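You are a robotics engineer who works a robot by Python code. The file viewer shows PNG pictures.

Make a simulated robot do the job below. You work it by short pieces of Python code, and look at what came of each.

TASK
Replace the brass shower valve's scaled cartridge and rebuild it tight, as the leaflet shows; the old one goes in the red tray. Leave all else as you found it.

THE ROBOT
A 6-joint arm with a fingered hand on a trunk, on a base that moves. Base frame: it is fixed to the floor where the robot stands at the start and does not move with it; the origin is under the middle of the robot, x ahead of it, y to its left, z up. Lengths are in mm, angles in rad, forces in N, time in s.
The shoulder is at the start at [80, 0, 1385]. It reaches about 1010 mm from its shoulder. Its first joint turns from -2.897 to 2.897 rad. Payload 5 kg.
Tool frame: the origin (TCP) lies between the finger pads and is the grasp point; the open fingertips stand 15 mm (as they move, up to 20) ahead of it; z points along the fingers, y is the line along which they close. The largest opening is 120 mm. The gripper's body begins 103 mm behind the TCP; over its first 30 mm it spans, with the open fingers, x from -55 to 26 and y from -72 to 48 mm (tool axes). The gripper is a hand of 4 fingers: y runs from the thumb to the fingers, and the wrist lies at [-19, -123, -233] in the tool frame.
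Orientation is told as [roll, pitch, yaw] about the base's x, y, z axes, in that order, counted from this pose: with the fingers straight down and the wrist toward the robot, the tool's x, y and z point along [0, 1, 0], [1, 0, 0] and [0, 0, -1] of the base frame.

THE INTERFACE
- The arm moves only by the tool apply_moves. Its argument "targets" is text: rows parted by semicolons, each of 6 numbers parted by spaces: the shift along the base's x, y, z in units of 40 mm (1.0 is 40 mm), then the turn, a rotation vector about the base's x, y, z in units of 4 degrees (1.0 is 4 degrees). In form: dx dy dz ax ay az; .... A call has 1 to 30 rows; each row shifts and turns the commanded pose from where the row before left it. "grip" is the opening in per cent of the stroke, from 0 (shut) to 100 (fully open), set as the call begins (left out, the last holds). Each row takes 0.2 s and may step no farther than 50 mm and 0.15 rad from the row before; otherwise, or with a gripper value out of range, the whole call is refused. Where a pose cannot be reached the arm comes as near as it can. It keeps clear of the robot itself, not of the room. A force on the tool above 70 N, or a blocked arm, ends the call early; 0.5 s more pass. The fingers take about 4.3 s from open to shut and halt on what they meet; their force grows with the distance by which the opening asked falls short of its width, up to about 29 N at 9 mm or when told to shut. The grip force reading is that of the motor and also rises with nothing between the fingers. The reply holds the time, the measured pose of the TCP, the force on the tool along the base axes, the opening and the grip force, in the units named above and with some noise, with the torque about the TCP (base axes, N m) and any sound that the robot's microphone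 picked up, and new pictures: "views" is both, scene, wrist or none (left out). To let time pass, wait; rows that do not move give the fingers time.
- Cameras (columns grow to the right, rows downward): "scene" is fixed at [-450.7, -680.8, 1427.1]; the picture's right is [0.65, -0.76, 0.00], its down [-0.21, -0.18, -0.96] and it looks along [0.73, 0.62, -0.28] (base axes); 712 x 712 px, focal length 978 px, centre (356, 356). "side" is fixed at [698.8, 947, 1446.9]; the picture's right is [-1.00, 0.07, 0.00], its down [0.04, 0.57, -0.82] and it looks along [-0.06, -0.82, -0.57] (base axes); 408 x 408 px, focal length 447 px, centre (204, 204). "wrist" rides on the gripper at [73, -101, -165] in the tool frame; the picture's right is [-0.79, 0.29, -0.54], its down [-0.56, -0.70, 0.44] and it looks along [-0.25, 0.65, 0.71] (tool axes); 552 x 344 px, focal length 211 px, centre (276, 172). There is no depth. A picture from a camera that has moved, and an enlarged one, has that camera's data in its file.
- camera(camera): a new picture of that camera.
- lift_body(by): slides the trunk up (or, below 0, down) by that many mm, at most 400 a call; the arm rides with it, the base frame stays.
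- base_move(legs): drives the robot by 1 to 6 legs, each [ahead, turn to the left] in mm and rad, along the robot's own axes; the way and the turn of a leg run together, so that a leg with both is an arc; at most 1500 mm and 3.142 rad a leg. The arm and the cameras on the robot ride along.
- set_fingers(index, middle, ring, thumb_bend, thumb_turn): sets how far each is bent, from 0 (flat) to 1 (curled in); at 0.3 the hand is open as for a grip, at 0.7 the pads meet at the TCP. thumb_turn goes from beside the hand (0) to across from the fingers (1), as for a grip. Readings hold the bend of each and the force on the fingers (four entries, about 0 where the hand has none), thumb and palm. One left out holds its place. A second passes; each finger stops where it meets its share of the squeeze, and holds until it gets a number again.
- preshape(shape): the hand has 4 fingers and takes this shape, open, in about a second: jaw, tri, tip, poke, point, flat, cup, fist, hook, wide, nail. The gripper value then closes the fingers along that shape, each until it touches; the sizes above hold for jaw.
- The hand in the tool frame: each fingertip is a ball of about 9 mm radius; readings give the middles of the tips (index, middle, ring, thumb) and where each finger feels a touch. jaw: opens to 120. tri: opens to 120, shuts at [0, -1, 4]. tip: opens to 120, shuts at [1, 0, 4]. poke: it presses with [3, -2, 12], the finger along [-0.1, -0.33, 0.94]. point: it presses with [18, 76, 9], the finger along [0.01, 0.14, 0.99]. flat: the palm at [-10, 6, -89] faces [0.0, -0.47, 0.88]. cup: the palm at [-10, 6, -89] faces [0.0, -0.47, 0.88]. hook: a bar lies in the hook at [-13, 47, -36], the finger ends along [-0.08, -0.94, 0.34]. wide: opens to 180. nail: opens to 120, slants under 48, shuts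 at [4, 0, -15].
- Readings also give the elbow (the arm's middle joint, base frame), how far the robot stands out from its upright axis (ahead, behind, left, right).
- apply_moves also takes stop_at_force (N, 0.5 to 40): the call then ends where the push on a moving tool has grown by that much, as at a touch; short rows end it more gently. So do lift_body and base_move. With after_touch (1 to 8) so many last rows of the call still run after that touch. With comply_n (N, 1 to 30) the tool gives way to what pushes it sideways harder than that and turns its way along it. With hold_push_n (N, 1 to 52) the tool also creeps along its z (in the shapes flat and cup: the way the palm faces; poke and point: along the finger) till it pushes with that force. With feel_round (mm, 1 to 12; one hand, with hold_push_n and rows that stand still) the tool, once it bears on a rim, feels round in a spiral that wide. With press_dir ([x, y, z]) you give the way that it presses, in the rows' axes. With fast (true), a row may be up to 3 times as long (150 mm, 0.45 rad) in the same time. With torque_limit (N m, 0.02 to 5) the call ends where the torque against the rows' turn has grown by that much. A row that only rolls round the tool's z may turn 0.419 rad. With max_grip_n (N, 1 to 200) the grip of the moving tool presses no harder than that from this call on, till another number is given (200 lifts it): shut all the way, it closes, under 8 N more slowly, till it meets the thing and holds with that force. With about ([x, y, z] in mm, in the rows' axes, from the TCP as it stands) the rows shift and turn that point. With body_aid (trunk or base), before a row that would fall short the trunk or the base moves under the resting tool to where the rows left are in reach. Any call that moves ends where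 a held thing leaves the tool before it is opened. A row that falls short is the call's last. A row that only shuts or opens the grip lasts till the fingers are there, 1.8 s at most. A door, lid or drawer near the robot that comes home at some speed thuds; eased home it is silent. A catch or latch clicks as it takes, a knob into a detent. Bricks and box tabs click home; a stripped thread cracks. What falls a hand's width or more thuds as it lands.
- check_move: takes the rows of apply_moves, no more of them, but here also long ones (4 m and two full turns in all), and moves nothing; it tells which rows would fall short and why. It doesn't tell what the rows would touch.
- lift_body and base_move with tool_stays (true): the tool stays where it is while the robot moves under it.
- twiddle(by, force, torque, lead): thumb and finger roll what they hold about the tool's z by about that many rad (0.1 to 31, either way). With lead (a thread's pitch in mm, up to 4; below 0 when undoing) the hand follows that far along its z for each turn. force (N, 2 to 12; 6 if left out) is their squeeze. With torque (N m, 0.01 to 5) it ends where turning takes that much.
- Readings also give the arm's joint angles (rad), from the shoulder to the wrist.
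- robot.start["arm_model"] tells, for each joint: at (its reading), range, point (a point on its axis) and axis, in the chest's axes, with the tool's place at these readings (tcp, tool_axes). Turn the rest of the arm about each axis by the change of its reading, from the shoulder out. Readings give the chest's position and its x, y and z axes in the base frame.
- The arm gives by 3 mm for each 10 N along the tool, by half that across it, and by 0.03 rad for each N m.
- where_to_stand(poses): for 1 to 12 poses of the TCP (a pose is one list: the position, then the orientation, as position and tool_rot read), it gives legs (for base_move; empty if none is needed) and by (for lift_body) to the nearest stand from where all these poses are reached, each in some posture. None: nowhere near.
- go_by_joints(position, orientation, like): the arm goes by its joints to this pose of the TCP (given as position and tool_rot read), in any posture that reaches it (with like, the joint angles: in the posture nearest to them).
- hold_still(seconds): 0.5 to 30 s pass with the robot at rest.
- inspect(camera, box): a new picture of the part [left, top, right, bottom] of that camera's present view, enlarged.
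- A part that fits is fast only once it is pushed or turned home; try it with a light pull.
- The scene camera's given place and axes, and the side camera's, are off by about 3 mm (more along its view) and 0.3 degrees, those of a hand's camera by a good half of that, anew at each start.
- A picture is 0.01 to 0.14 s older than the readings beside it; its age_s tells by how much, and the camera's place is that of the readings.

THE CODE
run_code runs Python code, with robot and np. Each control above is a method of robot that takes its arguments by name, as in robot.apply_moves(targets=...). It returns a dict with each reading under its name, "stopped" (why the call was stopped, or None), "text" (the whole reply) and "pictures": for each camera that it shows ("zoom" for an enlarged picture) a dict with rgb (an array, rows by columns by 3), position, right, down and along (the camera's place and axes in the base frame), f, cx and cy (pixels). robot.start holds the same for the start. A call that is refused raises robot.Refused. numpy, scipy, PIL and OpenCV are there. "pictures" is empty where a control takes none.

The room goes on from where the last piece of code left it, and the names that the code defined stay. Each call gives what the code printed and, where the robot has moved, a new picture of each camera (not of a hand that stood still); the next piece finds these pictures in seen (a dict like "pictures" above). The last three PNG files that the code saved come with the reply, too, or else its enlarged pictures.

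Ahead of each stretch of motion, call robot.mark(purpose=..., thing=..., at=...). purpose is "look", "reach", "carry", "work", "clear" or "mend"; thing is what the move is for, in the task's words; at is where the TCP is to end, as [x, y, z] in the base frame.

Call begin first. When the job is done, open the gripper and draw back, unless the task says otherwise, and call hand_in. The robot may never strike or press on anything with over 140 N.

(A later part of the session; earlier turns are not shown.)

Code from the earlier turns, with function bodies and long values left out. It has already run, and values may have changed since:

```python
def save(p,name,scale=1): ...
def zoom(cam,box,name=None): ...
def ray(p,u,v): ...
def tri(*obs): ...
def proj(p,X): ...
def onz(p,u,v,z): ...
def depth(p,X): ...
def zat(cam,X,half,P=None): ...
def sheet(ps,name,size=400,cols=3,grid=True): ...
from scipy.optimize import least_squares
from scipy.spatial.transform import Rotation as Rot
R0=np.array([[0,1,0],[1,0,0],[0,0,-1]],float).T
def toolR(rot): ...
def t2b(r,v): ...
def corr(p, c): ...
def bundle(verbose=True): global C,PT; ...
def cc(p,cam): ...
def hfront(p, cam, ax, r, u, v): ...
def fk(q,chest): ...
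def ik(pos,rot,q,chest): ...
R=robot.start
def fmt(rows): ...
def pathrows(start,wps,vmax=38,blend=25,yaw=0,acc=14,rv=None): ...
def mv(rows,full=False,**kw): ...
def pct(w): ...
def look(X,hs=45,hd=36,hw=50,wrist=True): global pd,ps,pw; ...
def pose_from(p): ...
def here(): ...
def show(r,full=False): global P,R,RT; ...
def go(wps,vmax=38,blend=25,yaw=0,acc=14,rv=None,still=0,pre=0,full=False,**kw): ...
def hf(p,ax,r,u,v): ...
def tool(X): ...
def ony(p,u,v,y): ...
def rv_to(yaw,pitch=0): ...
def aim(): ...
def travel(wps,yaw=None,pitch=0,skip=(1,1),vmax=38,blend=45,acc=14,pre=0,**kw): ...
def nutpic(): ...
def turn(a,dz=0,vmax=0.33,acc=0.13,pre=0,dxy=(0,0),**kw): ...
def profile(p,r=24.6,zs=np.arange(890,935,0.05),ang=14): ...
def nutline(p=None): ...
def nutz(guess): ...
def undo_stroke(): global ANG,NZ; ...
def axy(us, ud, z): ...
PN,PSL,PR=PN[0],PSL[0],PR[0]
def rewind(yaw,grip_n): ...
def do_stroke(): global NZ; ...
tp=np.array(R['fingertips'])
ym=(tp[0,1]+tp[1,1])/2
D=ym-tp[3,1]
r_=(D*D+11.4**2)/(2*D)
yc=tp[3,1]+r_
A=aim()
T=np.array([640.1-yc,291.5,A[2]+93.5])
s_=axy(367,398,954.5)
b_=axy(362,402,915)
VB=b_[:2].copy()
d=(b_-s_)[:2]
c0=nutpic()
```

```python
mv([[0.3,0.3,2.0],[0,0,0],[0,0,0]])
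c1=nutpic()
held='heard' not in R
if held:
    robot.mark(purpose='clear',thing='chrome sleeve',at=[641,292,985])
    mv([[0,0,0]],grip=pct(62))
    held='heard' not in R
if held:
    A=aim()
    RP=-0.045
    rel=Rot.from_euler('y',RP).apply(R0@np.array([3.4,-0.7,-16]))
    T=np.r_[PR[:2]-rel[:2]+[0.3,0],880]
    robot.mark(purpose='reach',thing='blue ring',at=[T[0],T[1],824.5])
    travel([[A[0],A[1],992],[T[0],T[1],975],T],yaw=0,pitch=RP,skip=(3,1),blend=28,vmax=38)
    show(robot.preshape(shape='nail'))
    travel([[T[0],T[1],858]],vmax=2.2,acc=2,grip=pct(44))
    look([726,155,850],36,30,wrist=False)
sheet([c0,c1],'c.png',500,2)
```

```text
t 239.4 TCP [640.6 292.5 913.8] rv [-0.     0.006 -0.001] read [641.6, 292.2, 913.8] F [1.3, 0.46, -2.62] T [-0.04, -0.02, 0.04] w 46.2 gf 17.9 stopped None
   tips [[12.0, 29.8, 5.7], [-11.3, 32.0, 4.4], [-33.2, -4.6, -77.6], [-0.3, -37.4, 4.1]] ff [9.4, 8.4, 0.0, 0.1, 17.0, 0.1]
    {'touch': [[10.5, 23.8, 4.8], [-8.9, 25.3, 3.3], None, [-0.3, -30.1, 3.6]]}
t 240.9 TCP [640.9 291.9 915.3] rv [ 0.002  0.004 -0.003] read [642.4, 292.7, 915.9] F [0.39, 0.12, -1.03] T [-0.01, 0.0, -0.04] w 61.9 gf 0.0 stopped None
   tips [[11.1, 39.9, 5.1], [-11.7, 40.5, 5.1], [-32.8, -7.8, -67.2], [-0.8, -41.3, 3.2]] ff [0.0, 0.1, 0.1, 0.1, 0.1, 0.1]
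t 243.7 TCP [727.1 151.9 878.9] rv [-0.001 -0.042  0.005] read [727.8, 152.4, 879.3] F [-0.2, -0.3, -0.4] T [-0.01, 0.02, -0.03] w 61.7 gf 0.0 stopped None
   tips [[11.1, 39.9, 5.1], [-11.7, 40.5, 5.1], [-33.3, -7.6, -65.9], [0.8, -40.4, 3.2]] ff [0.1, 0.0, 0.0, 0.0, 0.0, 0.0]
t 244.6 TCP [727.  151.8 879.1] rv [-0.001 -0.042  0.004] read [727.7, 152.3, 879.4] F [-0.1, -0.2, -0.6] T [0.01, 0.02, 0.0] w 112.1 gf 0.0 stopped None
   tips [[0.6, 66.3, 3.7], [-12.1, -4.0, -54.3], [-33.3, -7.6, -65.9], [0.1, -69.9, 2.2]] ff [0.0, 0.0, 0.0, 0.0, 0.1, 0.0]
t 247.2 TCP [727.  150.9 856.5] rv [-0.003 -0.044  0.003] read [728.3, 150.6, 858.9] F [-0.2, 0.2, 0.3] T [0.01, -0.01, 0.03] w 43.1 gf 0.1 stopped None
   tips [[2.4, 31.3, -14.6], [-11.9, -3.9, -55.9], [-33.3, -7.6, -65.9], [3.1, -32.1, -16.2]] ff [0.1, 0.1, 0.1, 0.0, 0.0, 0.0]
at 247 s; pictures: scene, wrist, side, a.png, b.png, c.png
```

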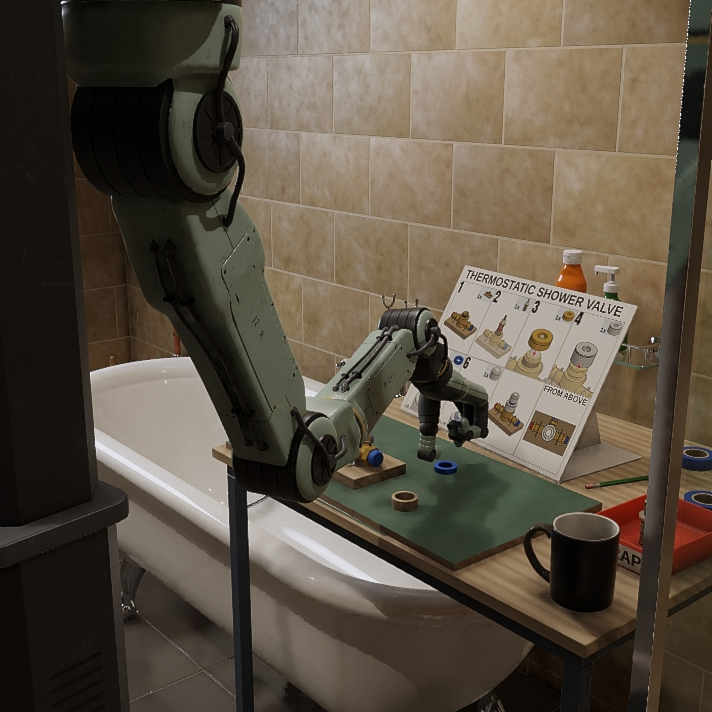

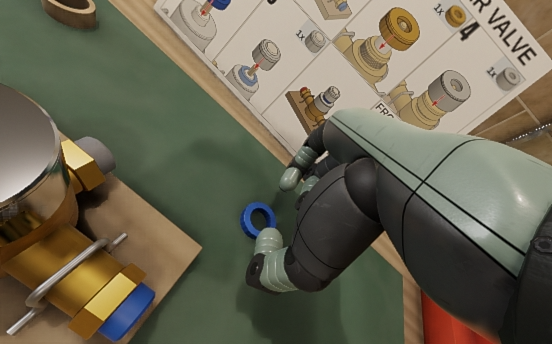

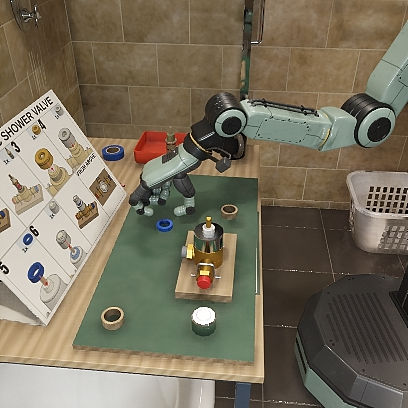

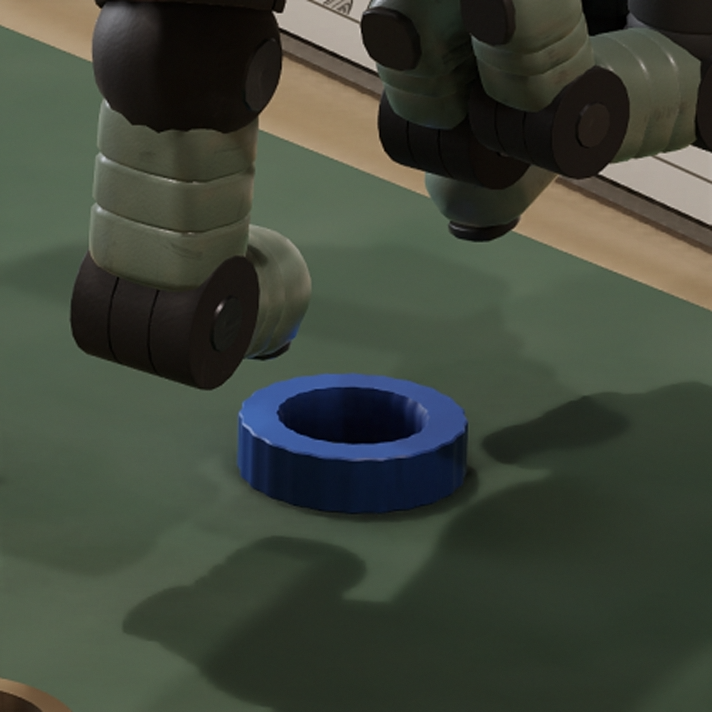

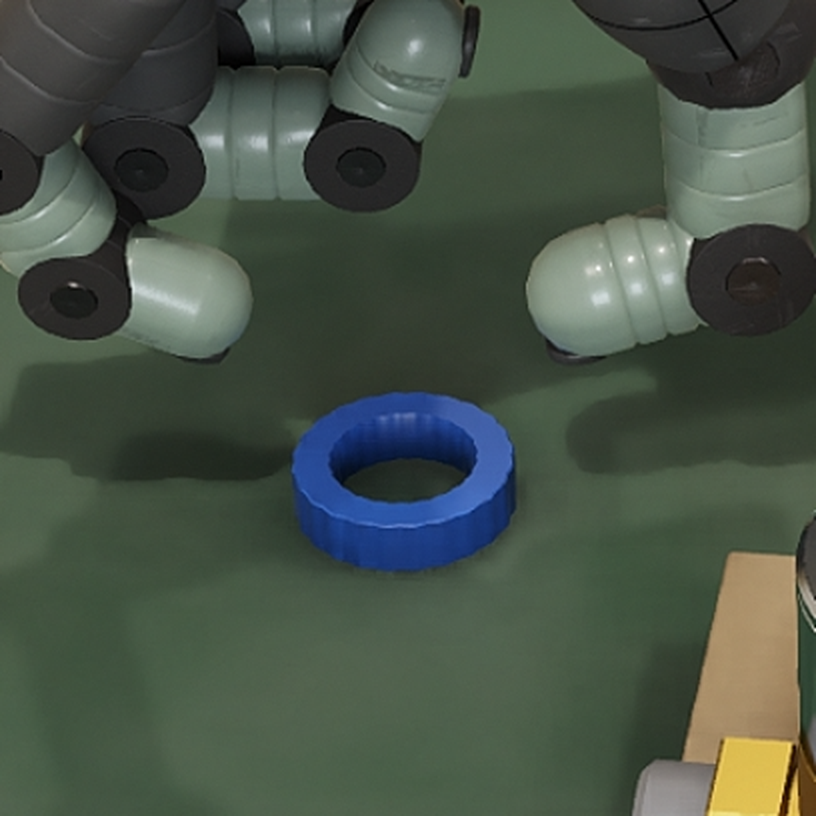

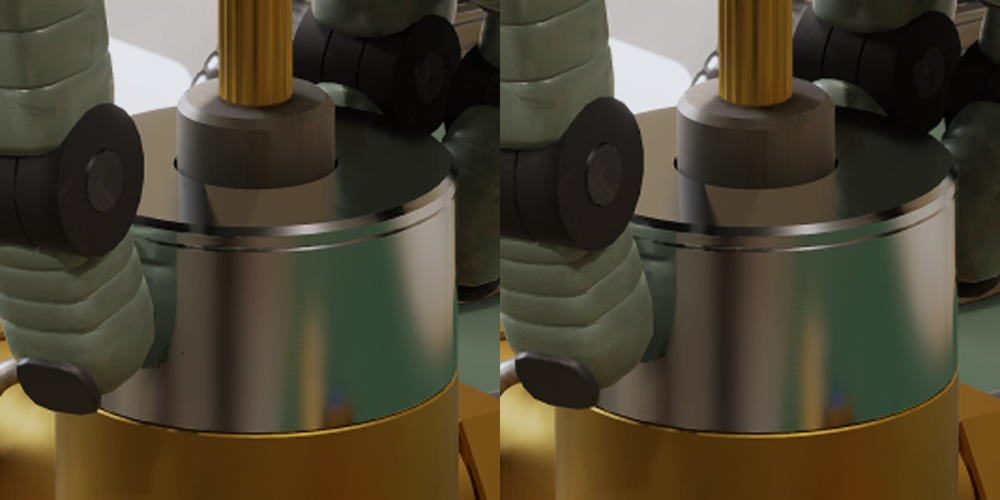

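```python
i_=tri((ps,481,178),(pd,198,303))[0];t_=tri((ps,254,292),(pd,585,292))[0];m=(i_+t_)/2
A=aim();print(i_,t_,m,A,PR)
d=np.clip(PR[:2]-m[:2]-[0,0.6],-2.5,2.5);print(d)
travel([[A[0]+d[0],A[1]+d[1],826]],vmax=10,acc=5)
mv([[0,0,0]]*5,hold_push_n=3)
mv([[0,0,0]]*6,hold_push_n=3,grip=0,max_grip_n=6)
look([726,155,840],36,30)
```

```text
[757.283 153.274 872.206] [695.47  152.905 871.043] [726.377 153.089 871.624] [727.587 151.537 857.798] [726.03  155.066 840.456]
[-0.346  1.377]
t 248.7 TCP [726.3 152.7 826.1] rv [-0.001 -0.041  0.002] read [727.3, 151.8, 827.2] F [-0.8, -0.1, 2.8] T [0.02, 0.08, 0.0] w 43.2 gf 0.0 stopped None
   tips [[2.4, 31.3, -14.6], [-11.9, -3.9, -55.9], [-33.3, -7.6, -65.9], [2.4, -31.6, -17.6]] ff [0.1, 0.0, 0.0, 0.0, 2.8, 0.1]
    {'touch': [None, None, None, [1.7, -32.6, -6.9]]}
t 250.2 TCP [726.3 152.5 825.9] rv [-0.    -0.04   0.002] read [727.2, 151.7, 827.0] F [-0.04, 0.0, 2.23] T [-0.03, 0.09, -0.02] w 43.6 gf 0.0 stopped None
   tips [[2.4, 31.3, -14.6], [-11.9, -3.9, -55.9], [-33.3, -7.6, -65.9], [3.1, -31.9, -17.0]] ff [0.1, 0.0, 0.0, 0.0, 3.2, 0.0]
    {'touch': [None, None, None, [2.3, -32.0, -6.8]]}
t 252.4 TCP [726.2 151.5 826.5] rv [-0.002 -0.042  0.003] read [726.9, 153.1, 825.9] F [-0.85, -0.12, 2.55] T [0.02, 0.05, -0.01] w 30.4 gf 5.7 stopped None
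   tips [[3.1, 24.4, -15.3], [-11.1, -3.1, -68.8], [-33.1, -6.2, -77.4], [2.9, -26.5, -16.6]] ff [7.0, 0.0, 0.0, 0.0, 8.9, 0.1]
    {'touch': [[4.0, 17.6, -15.1], None, None, [2.8, -19.5, -13.5]]}
at 252 s; pictures: scene, wrist, side, a.png, b.png, c.png
```

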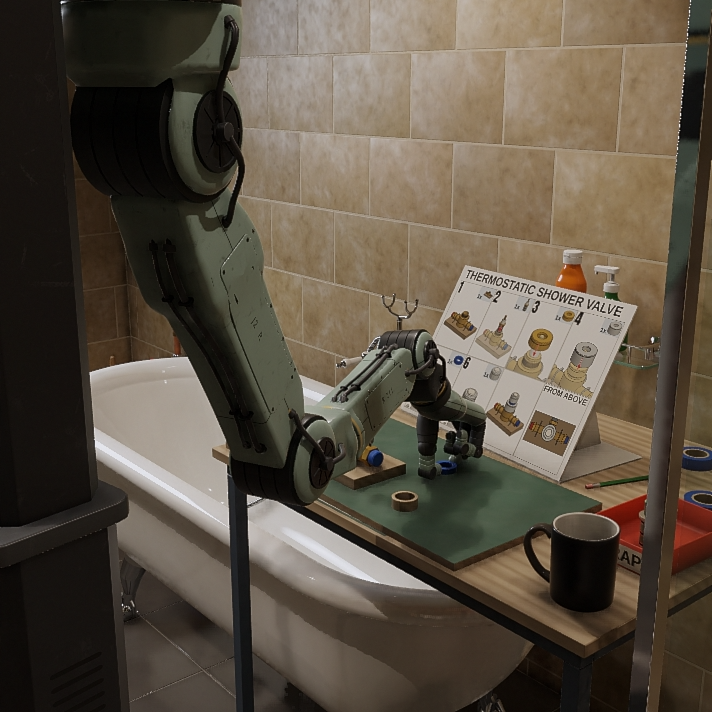

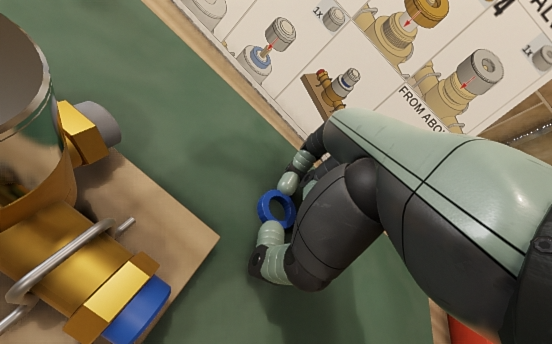

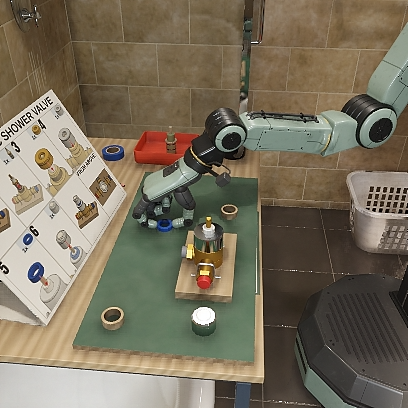

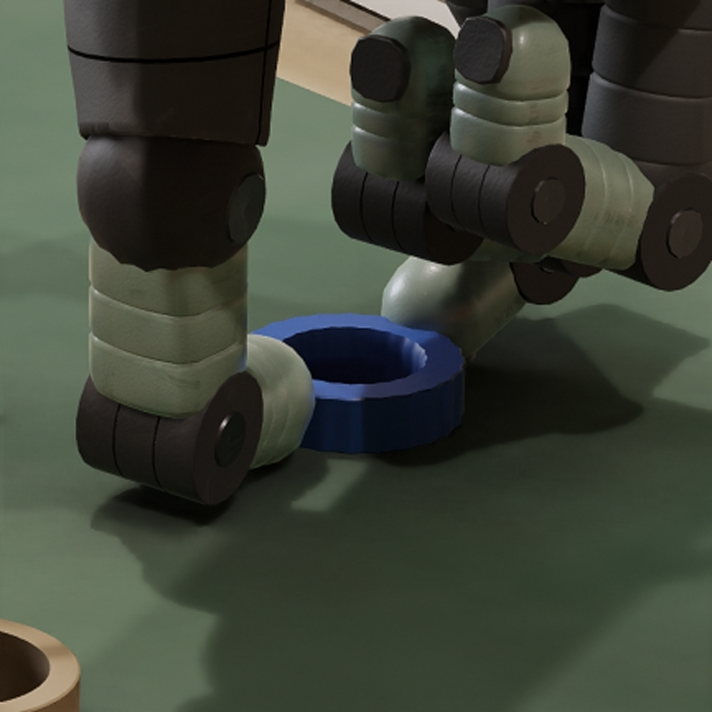

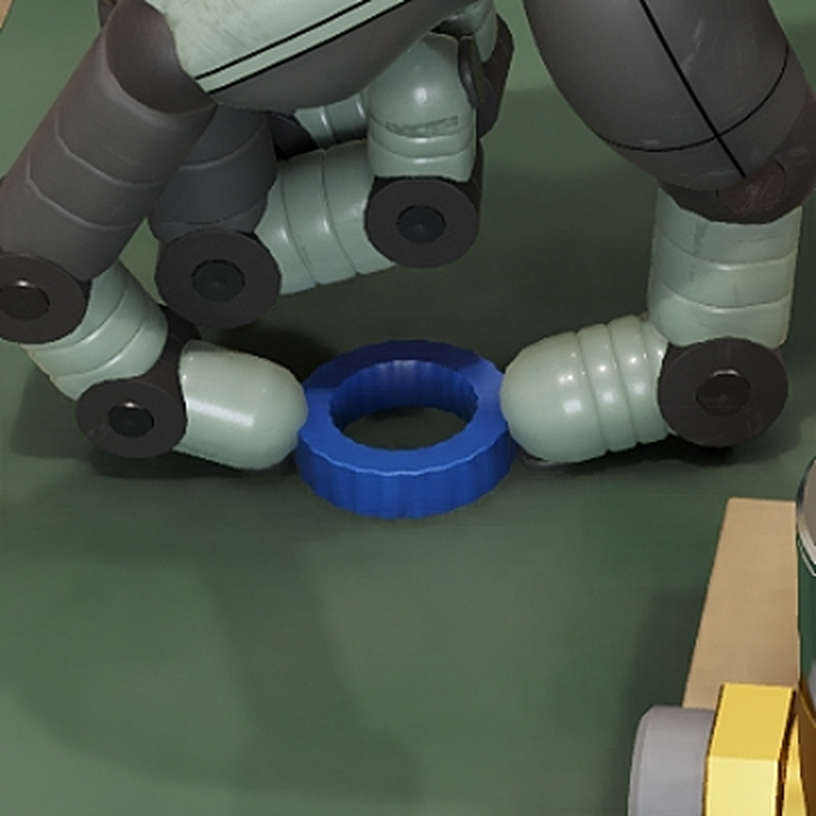

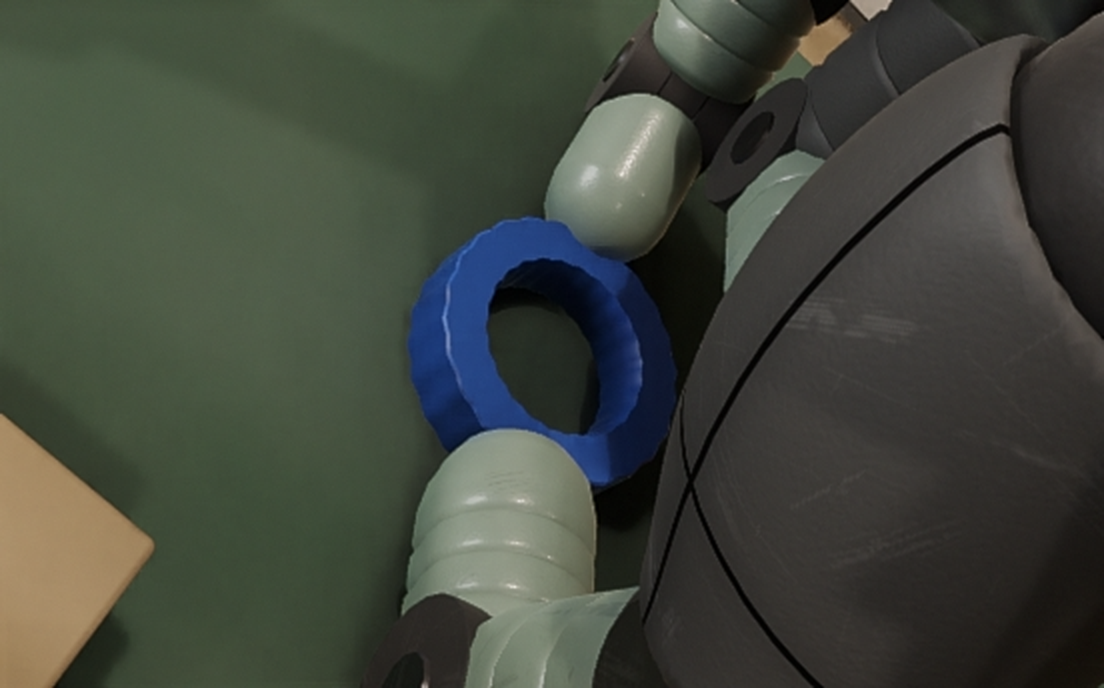

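```python
robot.mark(purpose='carry',thing='blue ring',at=[641,288.3,921])
mv([[0,0,3],[0,0,5],[0,0,6],[0,0,5],[0,0,3],[0,0,0],[0,0,0],[0,0,0]])
look([726,155,858],30,24)
```

```text
t 254.1 TCP [727.2 152.  847.1] rv [-0.002 -0.043  0.002] read [729.0, 153.9, 846.5] F [0.27, 0.09, -0.05] T [-0.03, -0.01, -0.03] w 29.9 gf 6.0 stopped None
   tips [[3.1, 24.4, -15.3], [-11.1, -3.1, -68.8], [-33.1, -5.1, -78.5], [2.9, -26.5, -16.6]] ff [5.5, 0.0, 0.0, 0.0, 5.7, 0.0]
    {'touch': [[0.9, 17.5, -8.6], None, None, [1.3, -18.1, -9.6]]}
at 254 s; pictures: scene, wrist, side, a.png, b.png, c.png
```

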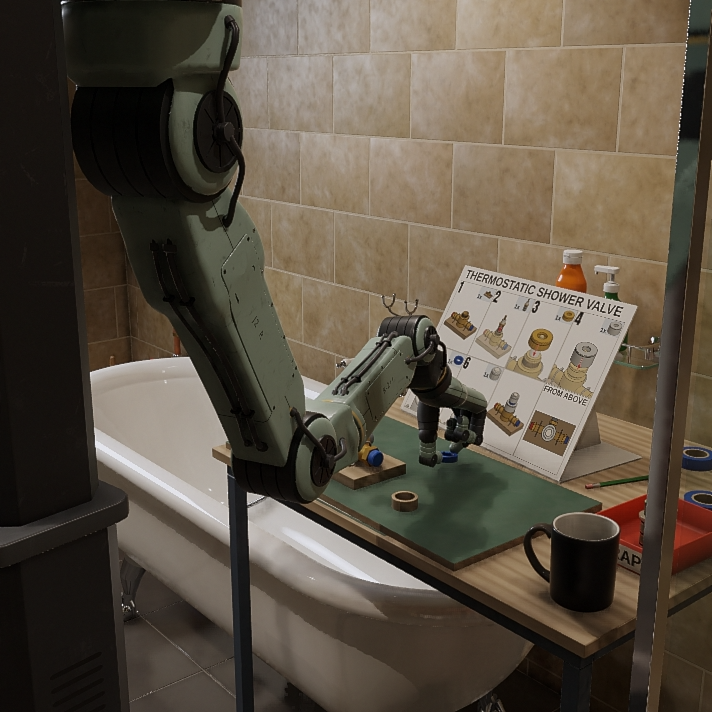

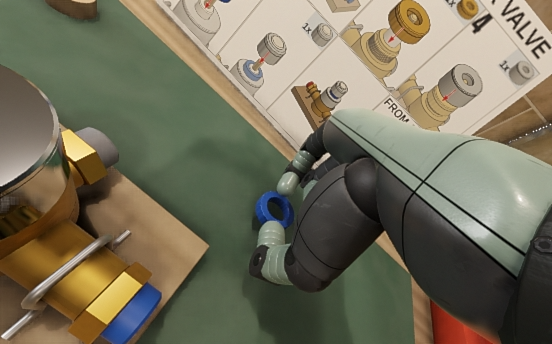

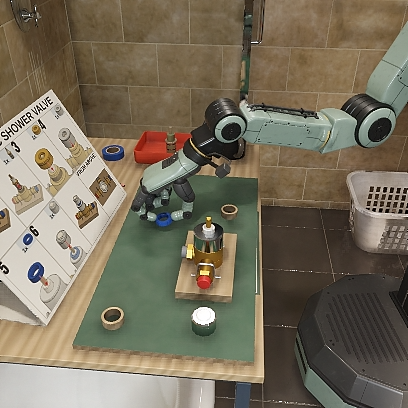

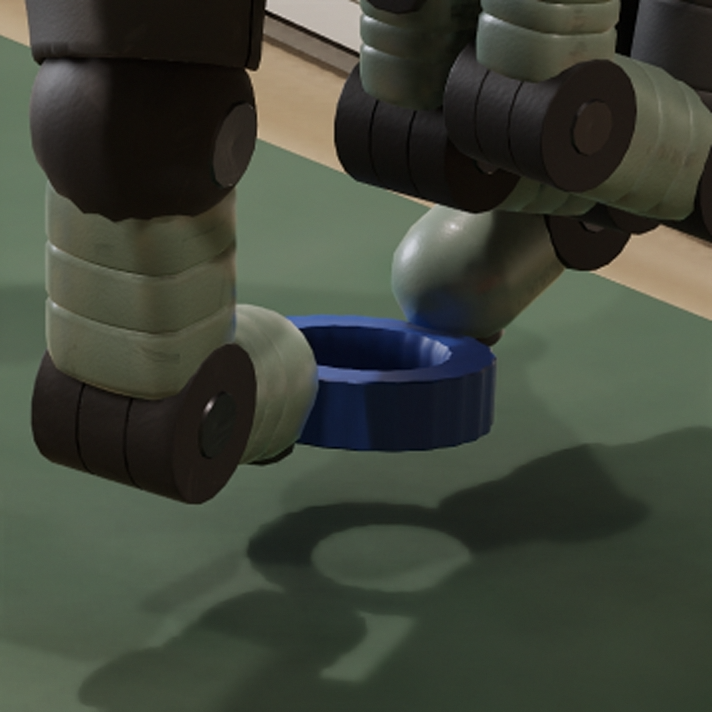

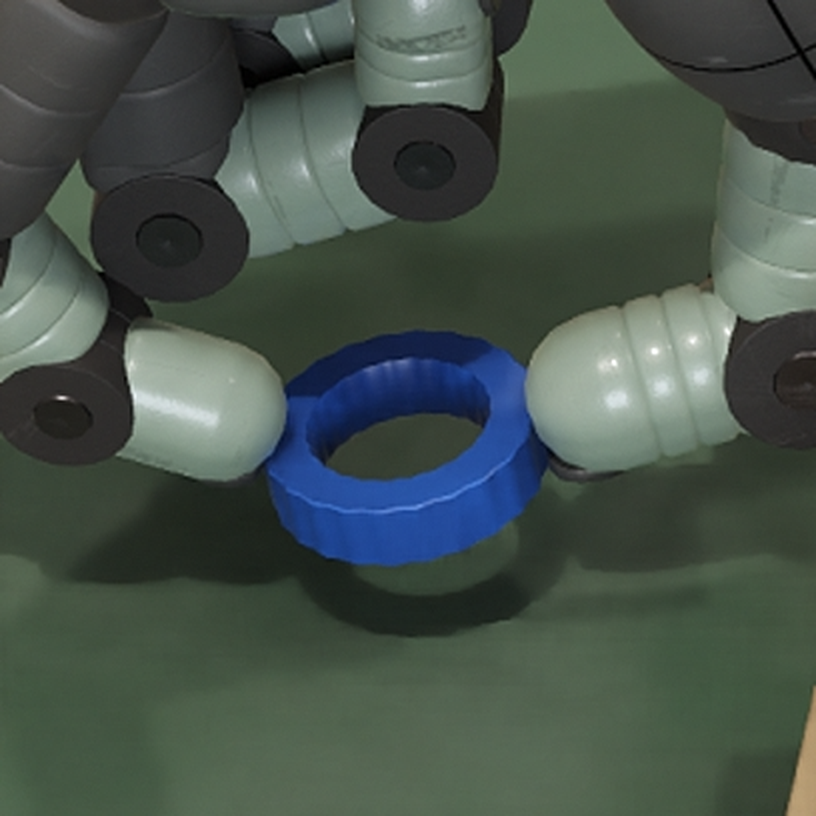

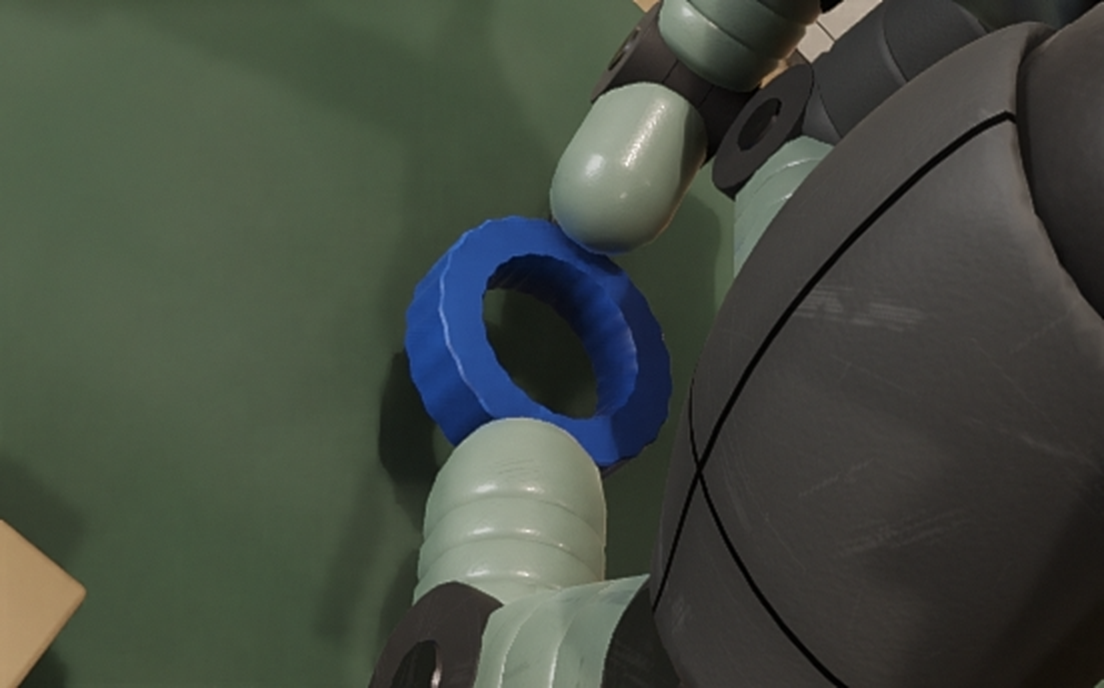

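```python
def circ(c,a,b,r,n=120):
    Rm=Rot.from_rotvec([a,b,0]).as_matrix();t=np.linspace(0,2*np.pi,n)
    return np.array(c)+(np.c_[r*np.cos(t),r*np.sin(t),0*t])@Rm.T
def ext(p,pts):
    d=pts-p['position'];z=d@p['along'];u=p['cx']+p['f']*(d@p['right'])/z;v=p['cy']+p['f']*(d@p['down'])/z
    return np.array([u.min(),u.max(),v.min(),v.max()])
def fitcirc(obs,c0,r0):
    def f(x):
        pts=circ(x[:3],x[3],x[4],x[5]);res=[]
        for k,(p,e) in enumerate(obs):
            m=ext(p,pts)
            if k==2: m=m+[x[6],x[6],x[7],x[7]]
            res+=[m[i]-e[i] for i in range(4) if e[i] is not None]
        return np.r_[res,x[6:]/10]
    r=least_squares(f,np.r_[c0,0,0,r0,0,0],diff_step=None);return r.x,r.fun
x,res=fitcirc([(ps,[None,451,327,370]),(pd,[307,490,358,480]),(pw,[483,637,254,419])],[726,155,858],12)
print(x,res)
RX=x.copy();b0=pd
show(robot.hold_still(seconds=0.8))
look([726,155,858],30,24,wrist=False)
```

```text
[727.899 155.432 857.723  -0.062   0.124  11.962   7.898  -0.77 ] [ 0.969 -0.964  0.096  0.41   0.486  0.307  0.534 -0.116  0.037  0.888 -0.88   0.79  -0.077]
t 254.9 TCP [727.2 152.  847. ] rv [-0.002 -0.043  0.002] read [729.0, 153.9, 846.4] F [0.04, -0.27, -0.07] T [0.01, -0.01, 0.01] w 29.9 gf 6.1 stopped None
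   tips [[3.1, 24.4, -15.3], [-11.1, -3.1, -68.8], [-33.1, -5.1, -78.5], [2.9, -26.5, -16.6]] ff [5.5, 0.0, 0.0, 0.1, 5.5, 0.0]
    {'touch': [[0.7, 18.0, -7.8], None, None, [1.1, -18.0, -9.0]]}
at 255 s; pictures: scene, wrist, side, a.png, b.png
```

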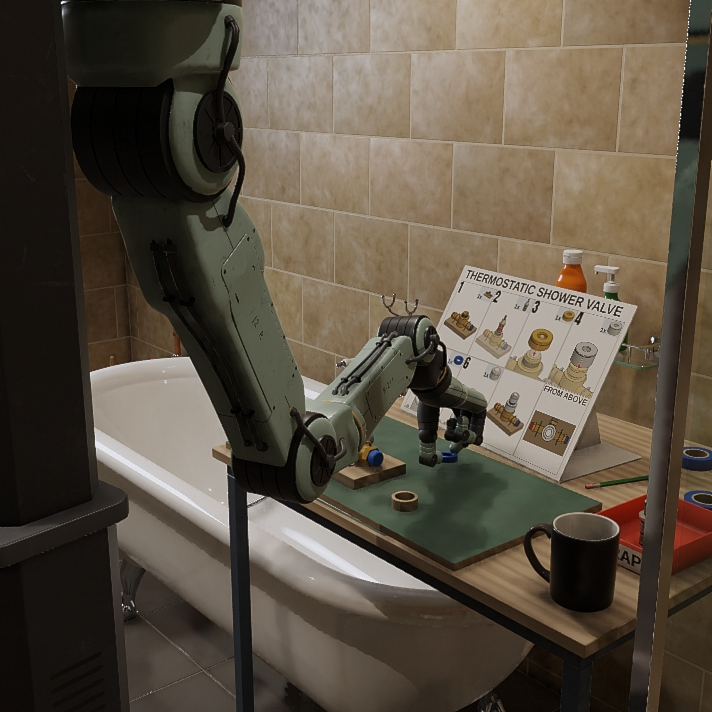

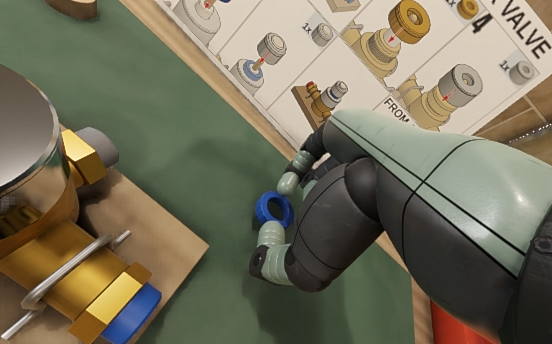

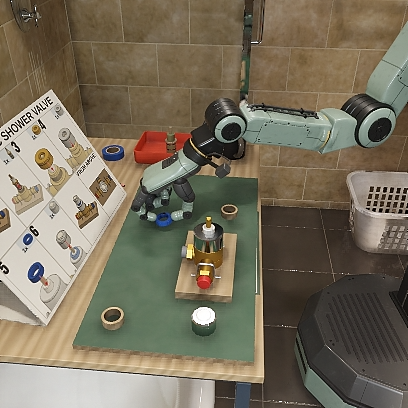

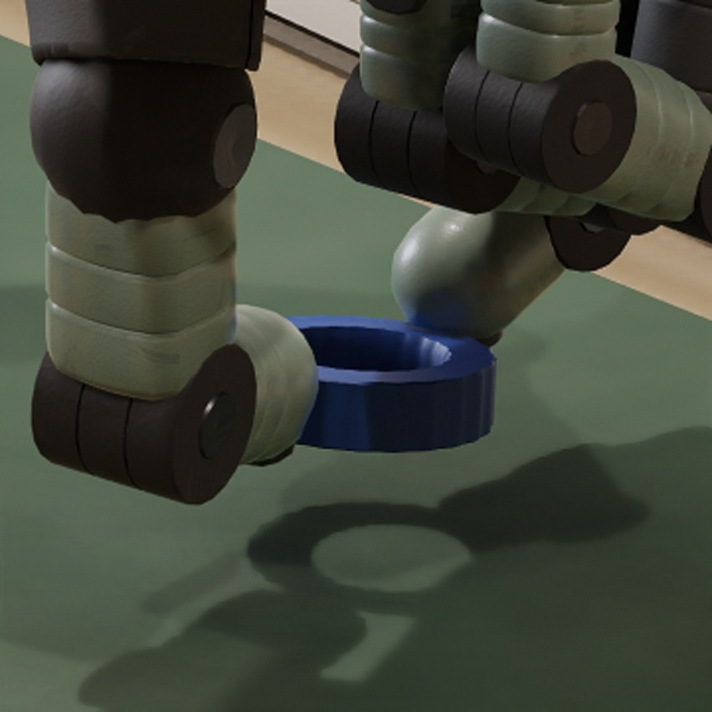

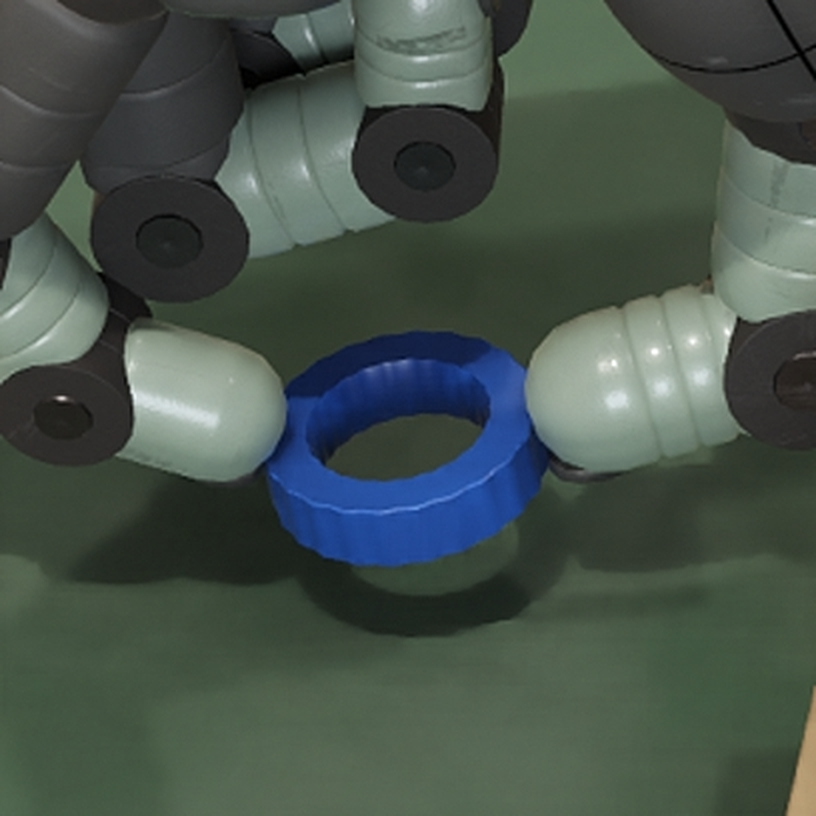

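```python
A=aim();rv=np.array([-RX[3],-RX[4],0])
rel=Rot.from_rotvec(rv).apply(RX[:3]-A)
T=np.r_[VB,947.3]-rel;print(A,rel,T)
rows=pathrows(A,[[A[0],A[1],965],[T[0],T[1],983],T],blend=20,vmax=28,acc=7)
n=len(rows);w=np.ones(n);w[0]=0.3;w[-4:]=[0.6,0.3,0,0];w/=w.sum()
for r,k in zip(rows,w): r[3:]=rv*k
print(np.cumsum(np.array(rows)[:,:3],0)[-7:]+A)
show(robot.apply_moves(targets=fmt(rows)))
look([640,292,940],28,22,40)
```

```text
[727.734 152.665 846.738] [-1.208  2.087 11.07 ] [641.339 289.402 936.23 ]
[[674.984 236.153 975.99 ]
 [661.154 258.041 978.872]
 [647.321 279.935 980.469]
 [641.354 289.378 963.583]
 [641.339 289.402 947.953]
 [641.339 289.402 938.835]
 [641.339 289.402 936.23 ]]
t 258.6 TCP [641.3 289.1 936. ] rv [ 0.059 -0.17   0.001] read [641.6, 289.8, 936.3] F [-0.4, 0.0, 0.1] T [0.01, -0.04, -0.01] w 29.8 gf 5.8 stopped None
   tips [[3.1, 24.4, -15.3], [-11.1, -3.1, -68.8], [-33.1, -5.1, -78.5], [2.9, -26.5, -16.6]] ff [5.3, 0.0, 0.1, 0.1, 5.6, 0.1]
    {'touch': [[1.2, 18.0, -8.4], None, None, [0.7, -17.4, -9.0]]}
at 259 s; pictures: scene, wrist, side, a.png, b.png, c.png
```

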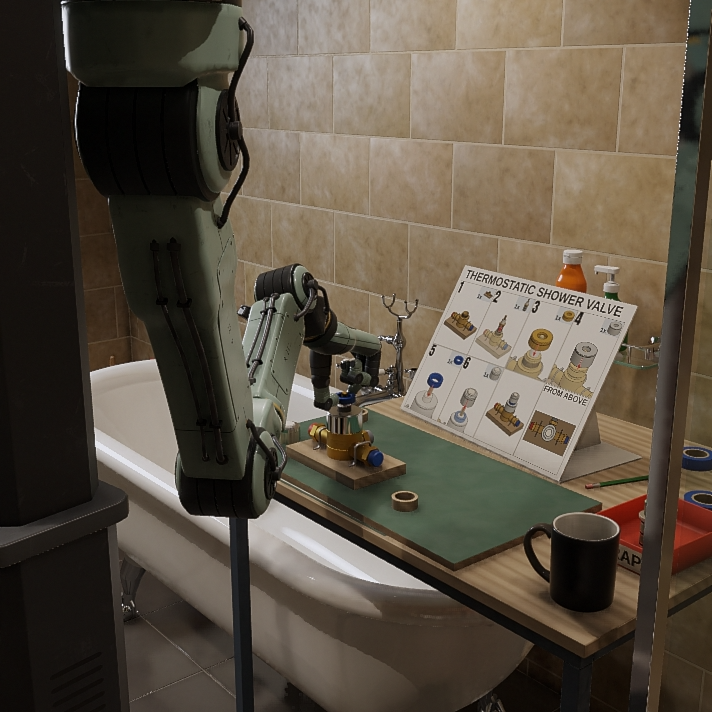

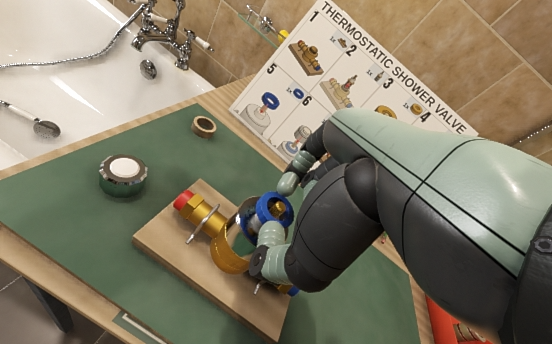

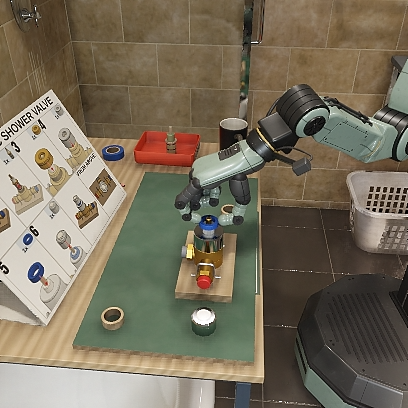

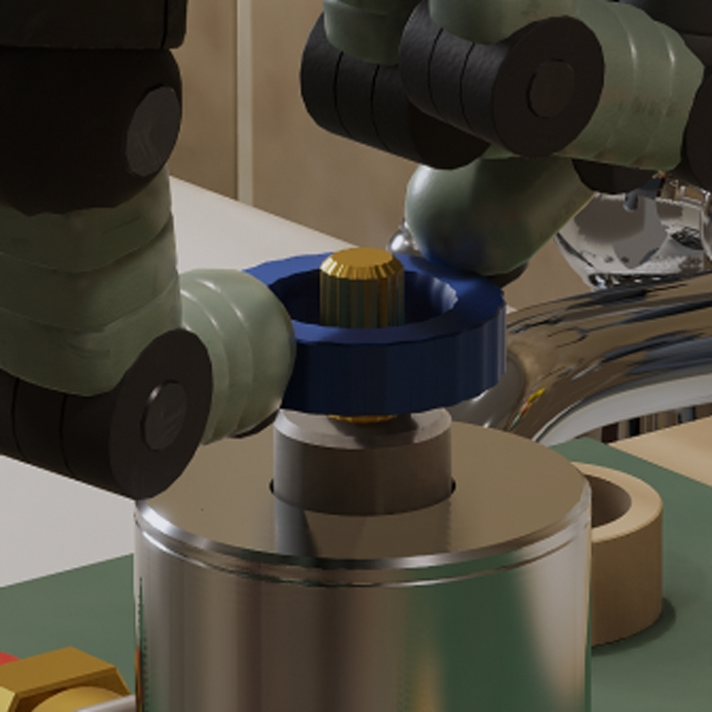

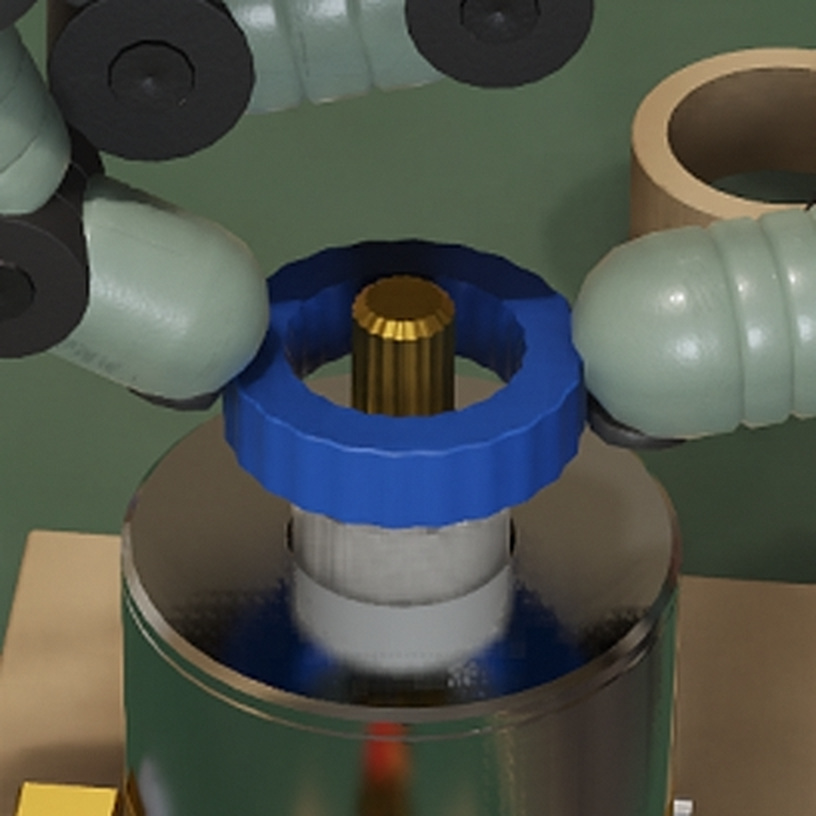

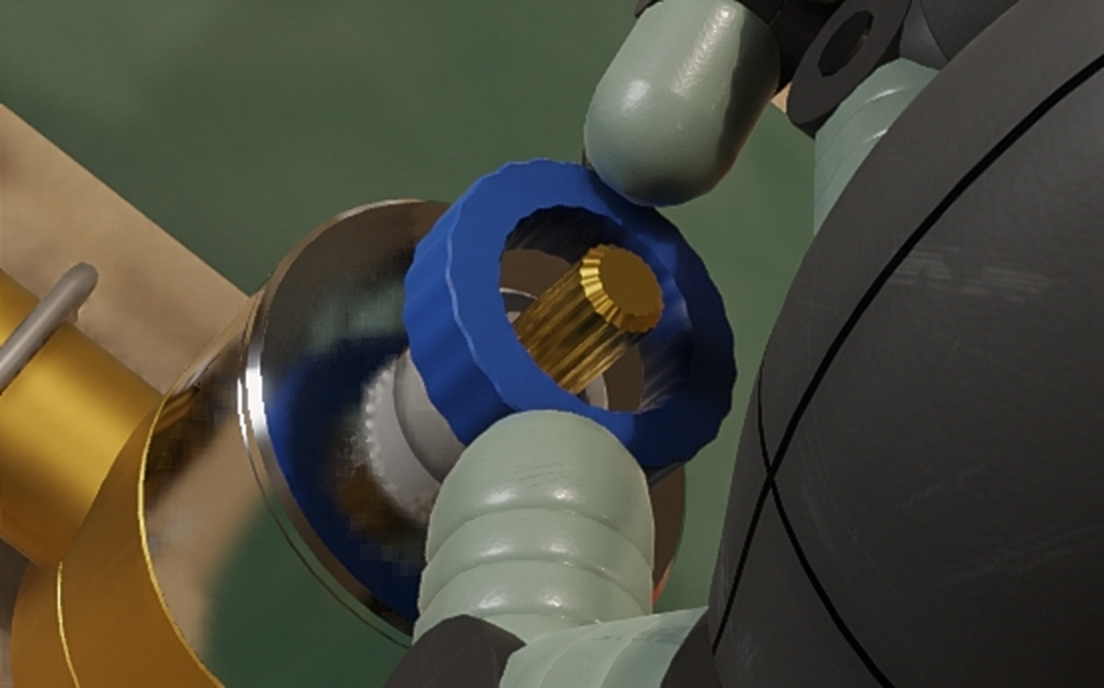

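```python
robot.mark(purpose='work',thing='blue ring',at=[641.5,289.2,921.5])
mv([[0.2,-0.2,-2]]+[[0,0,-2.5]]*4+[[0,0,-1.2]]*6,stop_at_force=4)
look([640,292,935],28,22,40)
```

```text
t 261.2 TCP [639.9 287.8 921.5] rv [ 0.061 -0.169  0.002] read [641.8, 288.6, 921.9] F [1.0, 0.4, -0.1] T [-0.02, 0.01, -0.01] w 29.7 gf 5.6 stopped stopped in row 11: the force on the tool changed by as much as was asked; the commanded pose now lies on the row's line, as far along as the tool got
   tips [[3.2, 24.2, -13.9], [-11.1, -3.1, -68.8], [-33.1, -5.1, -78.5], [3.6, -25.9, -17.9]] ff [5.8, 0.1, 0.0, 0.0, 6.1, 0.0]
    {'touch': [[1.2, 17.8, -7.9], None, None, [0.9, -19.4, -9.4]]}
at 261 s; pictures: scene, wrist, side, a.png, b.png, c.png
```

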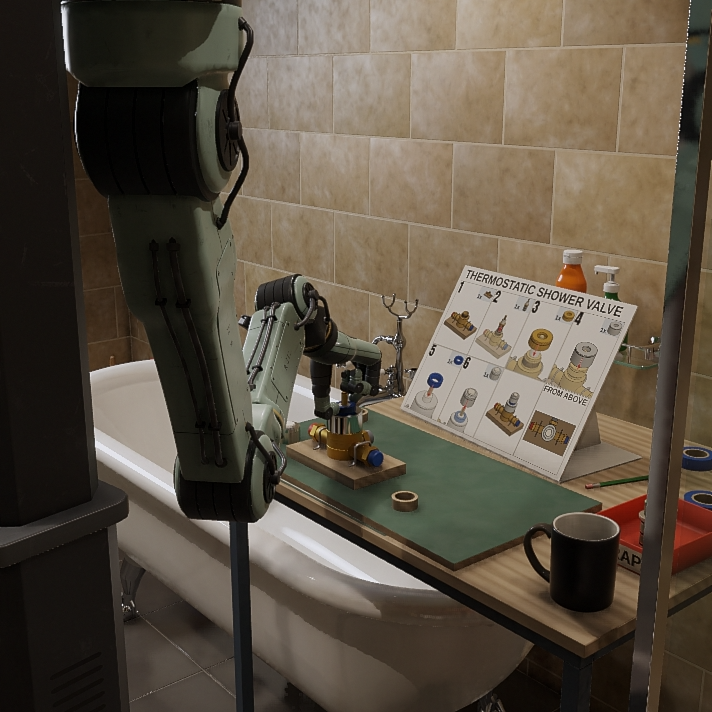

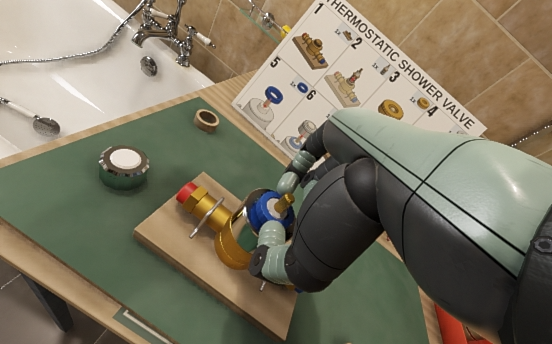

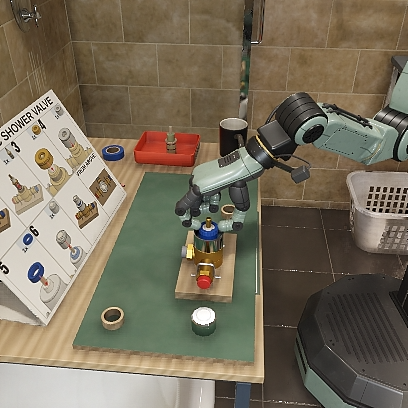

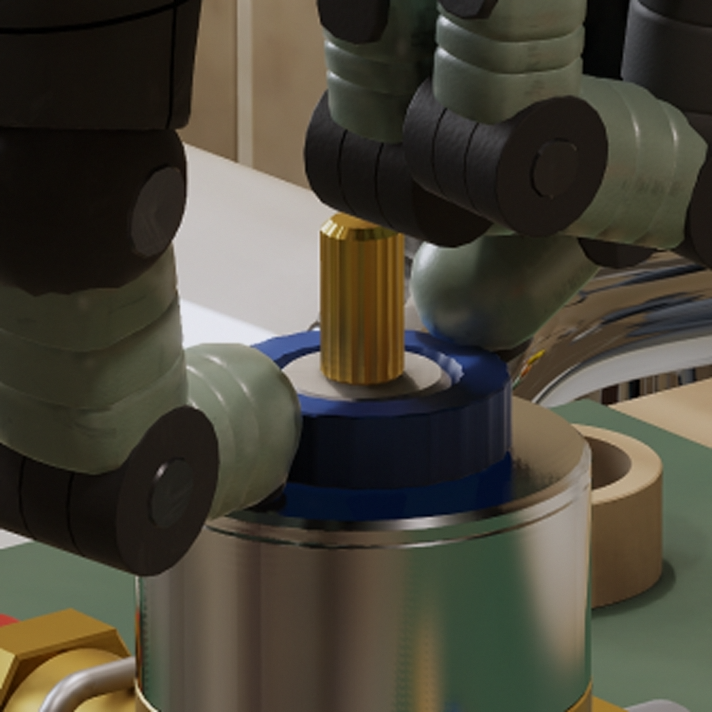

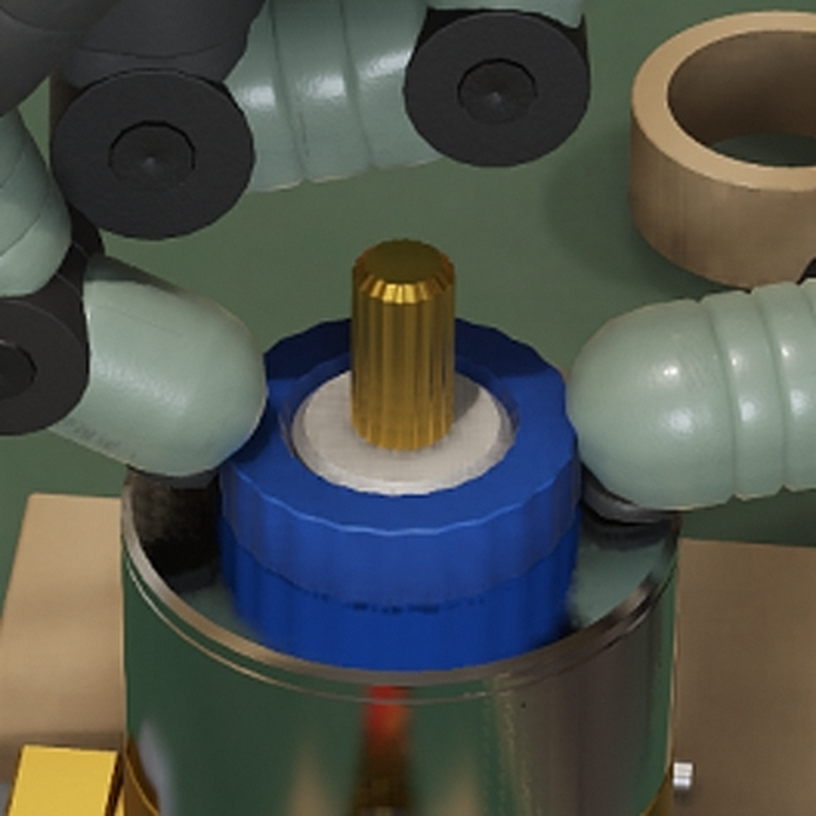

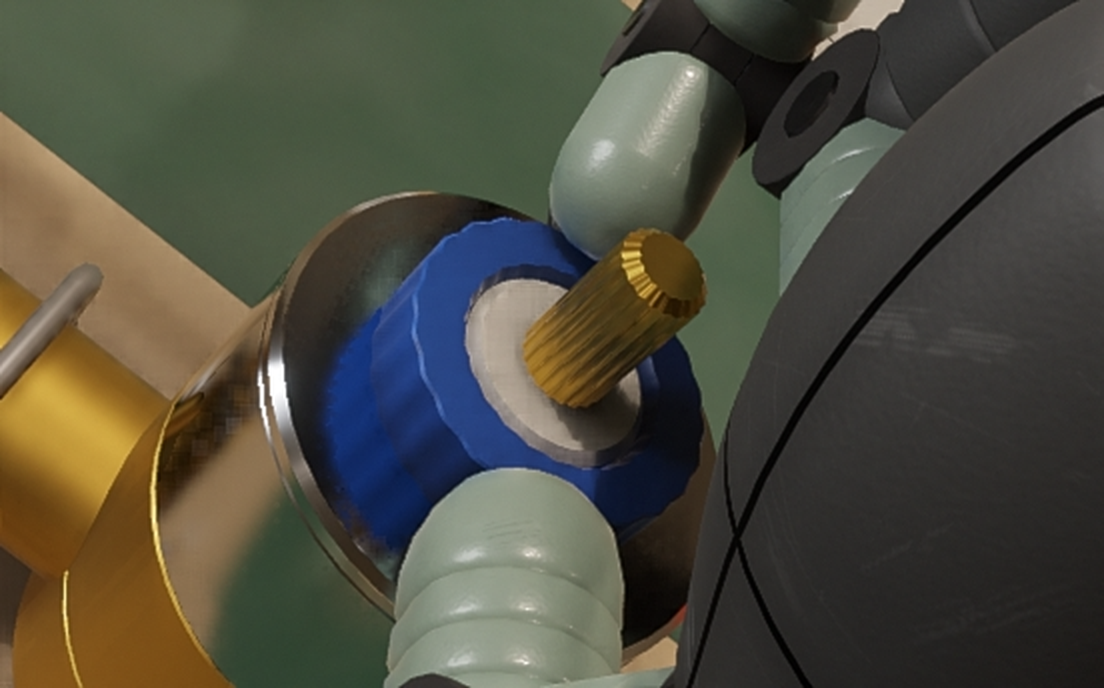

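```python
mv([[0,0,-1.7]]*3+[[0,0,0]]*2,stop_at_force=10)
look([640,292,935],28,22,40)
```

```text
t 262.4 TCP [639.7 287.9 921.1] rv [ 0.064 -0.17   0.002] read [641.7, 288.7, 921.5] F [-1.78, 0.72, 8.38] T [0.0, 0.18, -0.06] w 29.9 gf 6.0 stopped None
   tips [[3.2, 24.2, -13.9], [-11.1, -3.1, -68.8], [-33.1, -5.1, -78.5], [3.6, -25.9, -17.9]] ff [7.2, 0.1, 0.0, 0.0, 14.3, 0.1]
    {'touch': [[1.0, 19.7, -8.1], None, None, [-0.5, -22.4, -7.4]]}
at 262 s; pictures: scene, wrist, side, a.png, b.png, c.png
```

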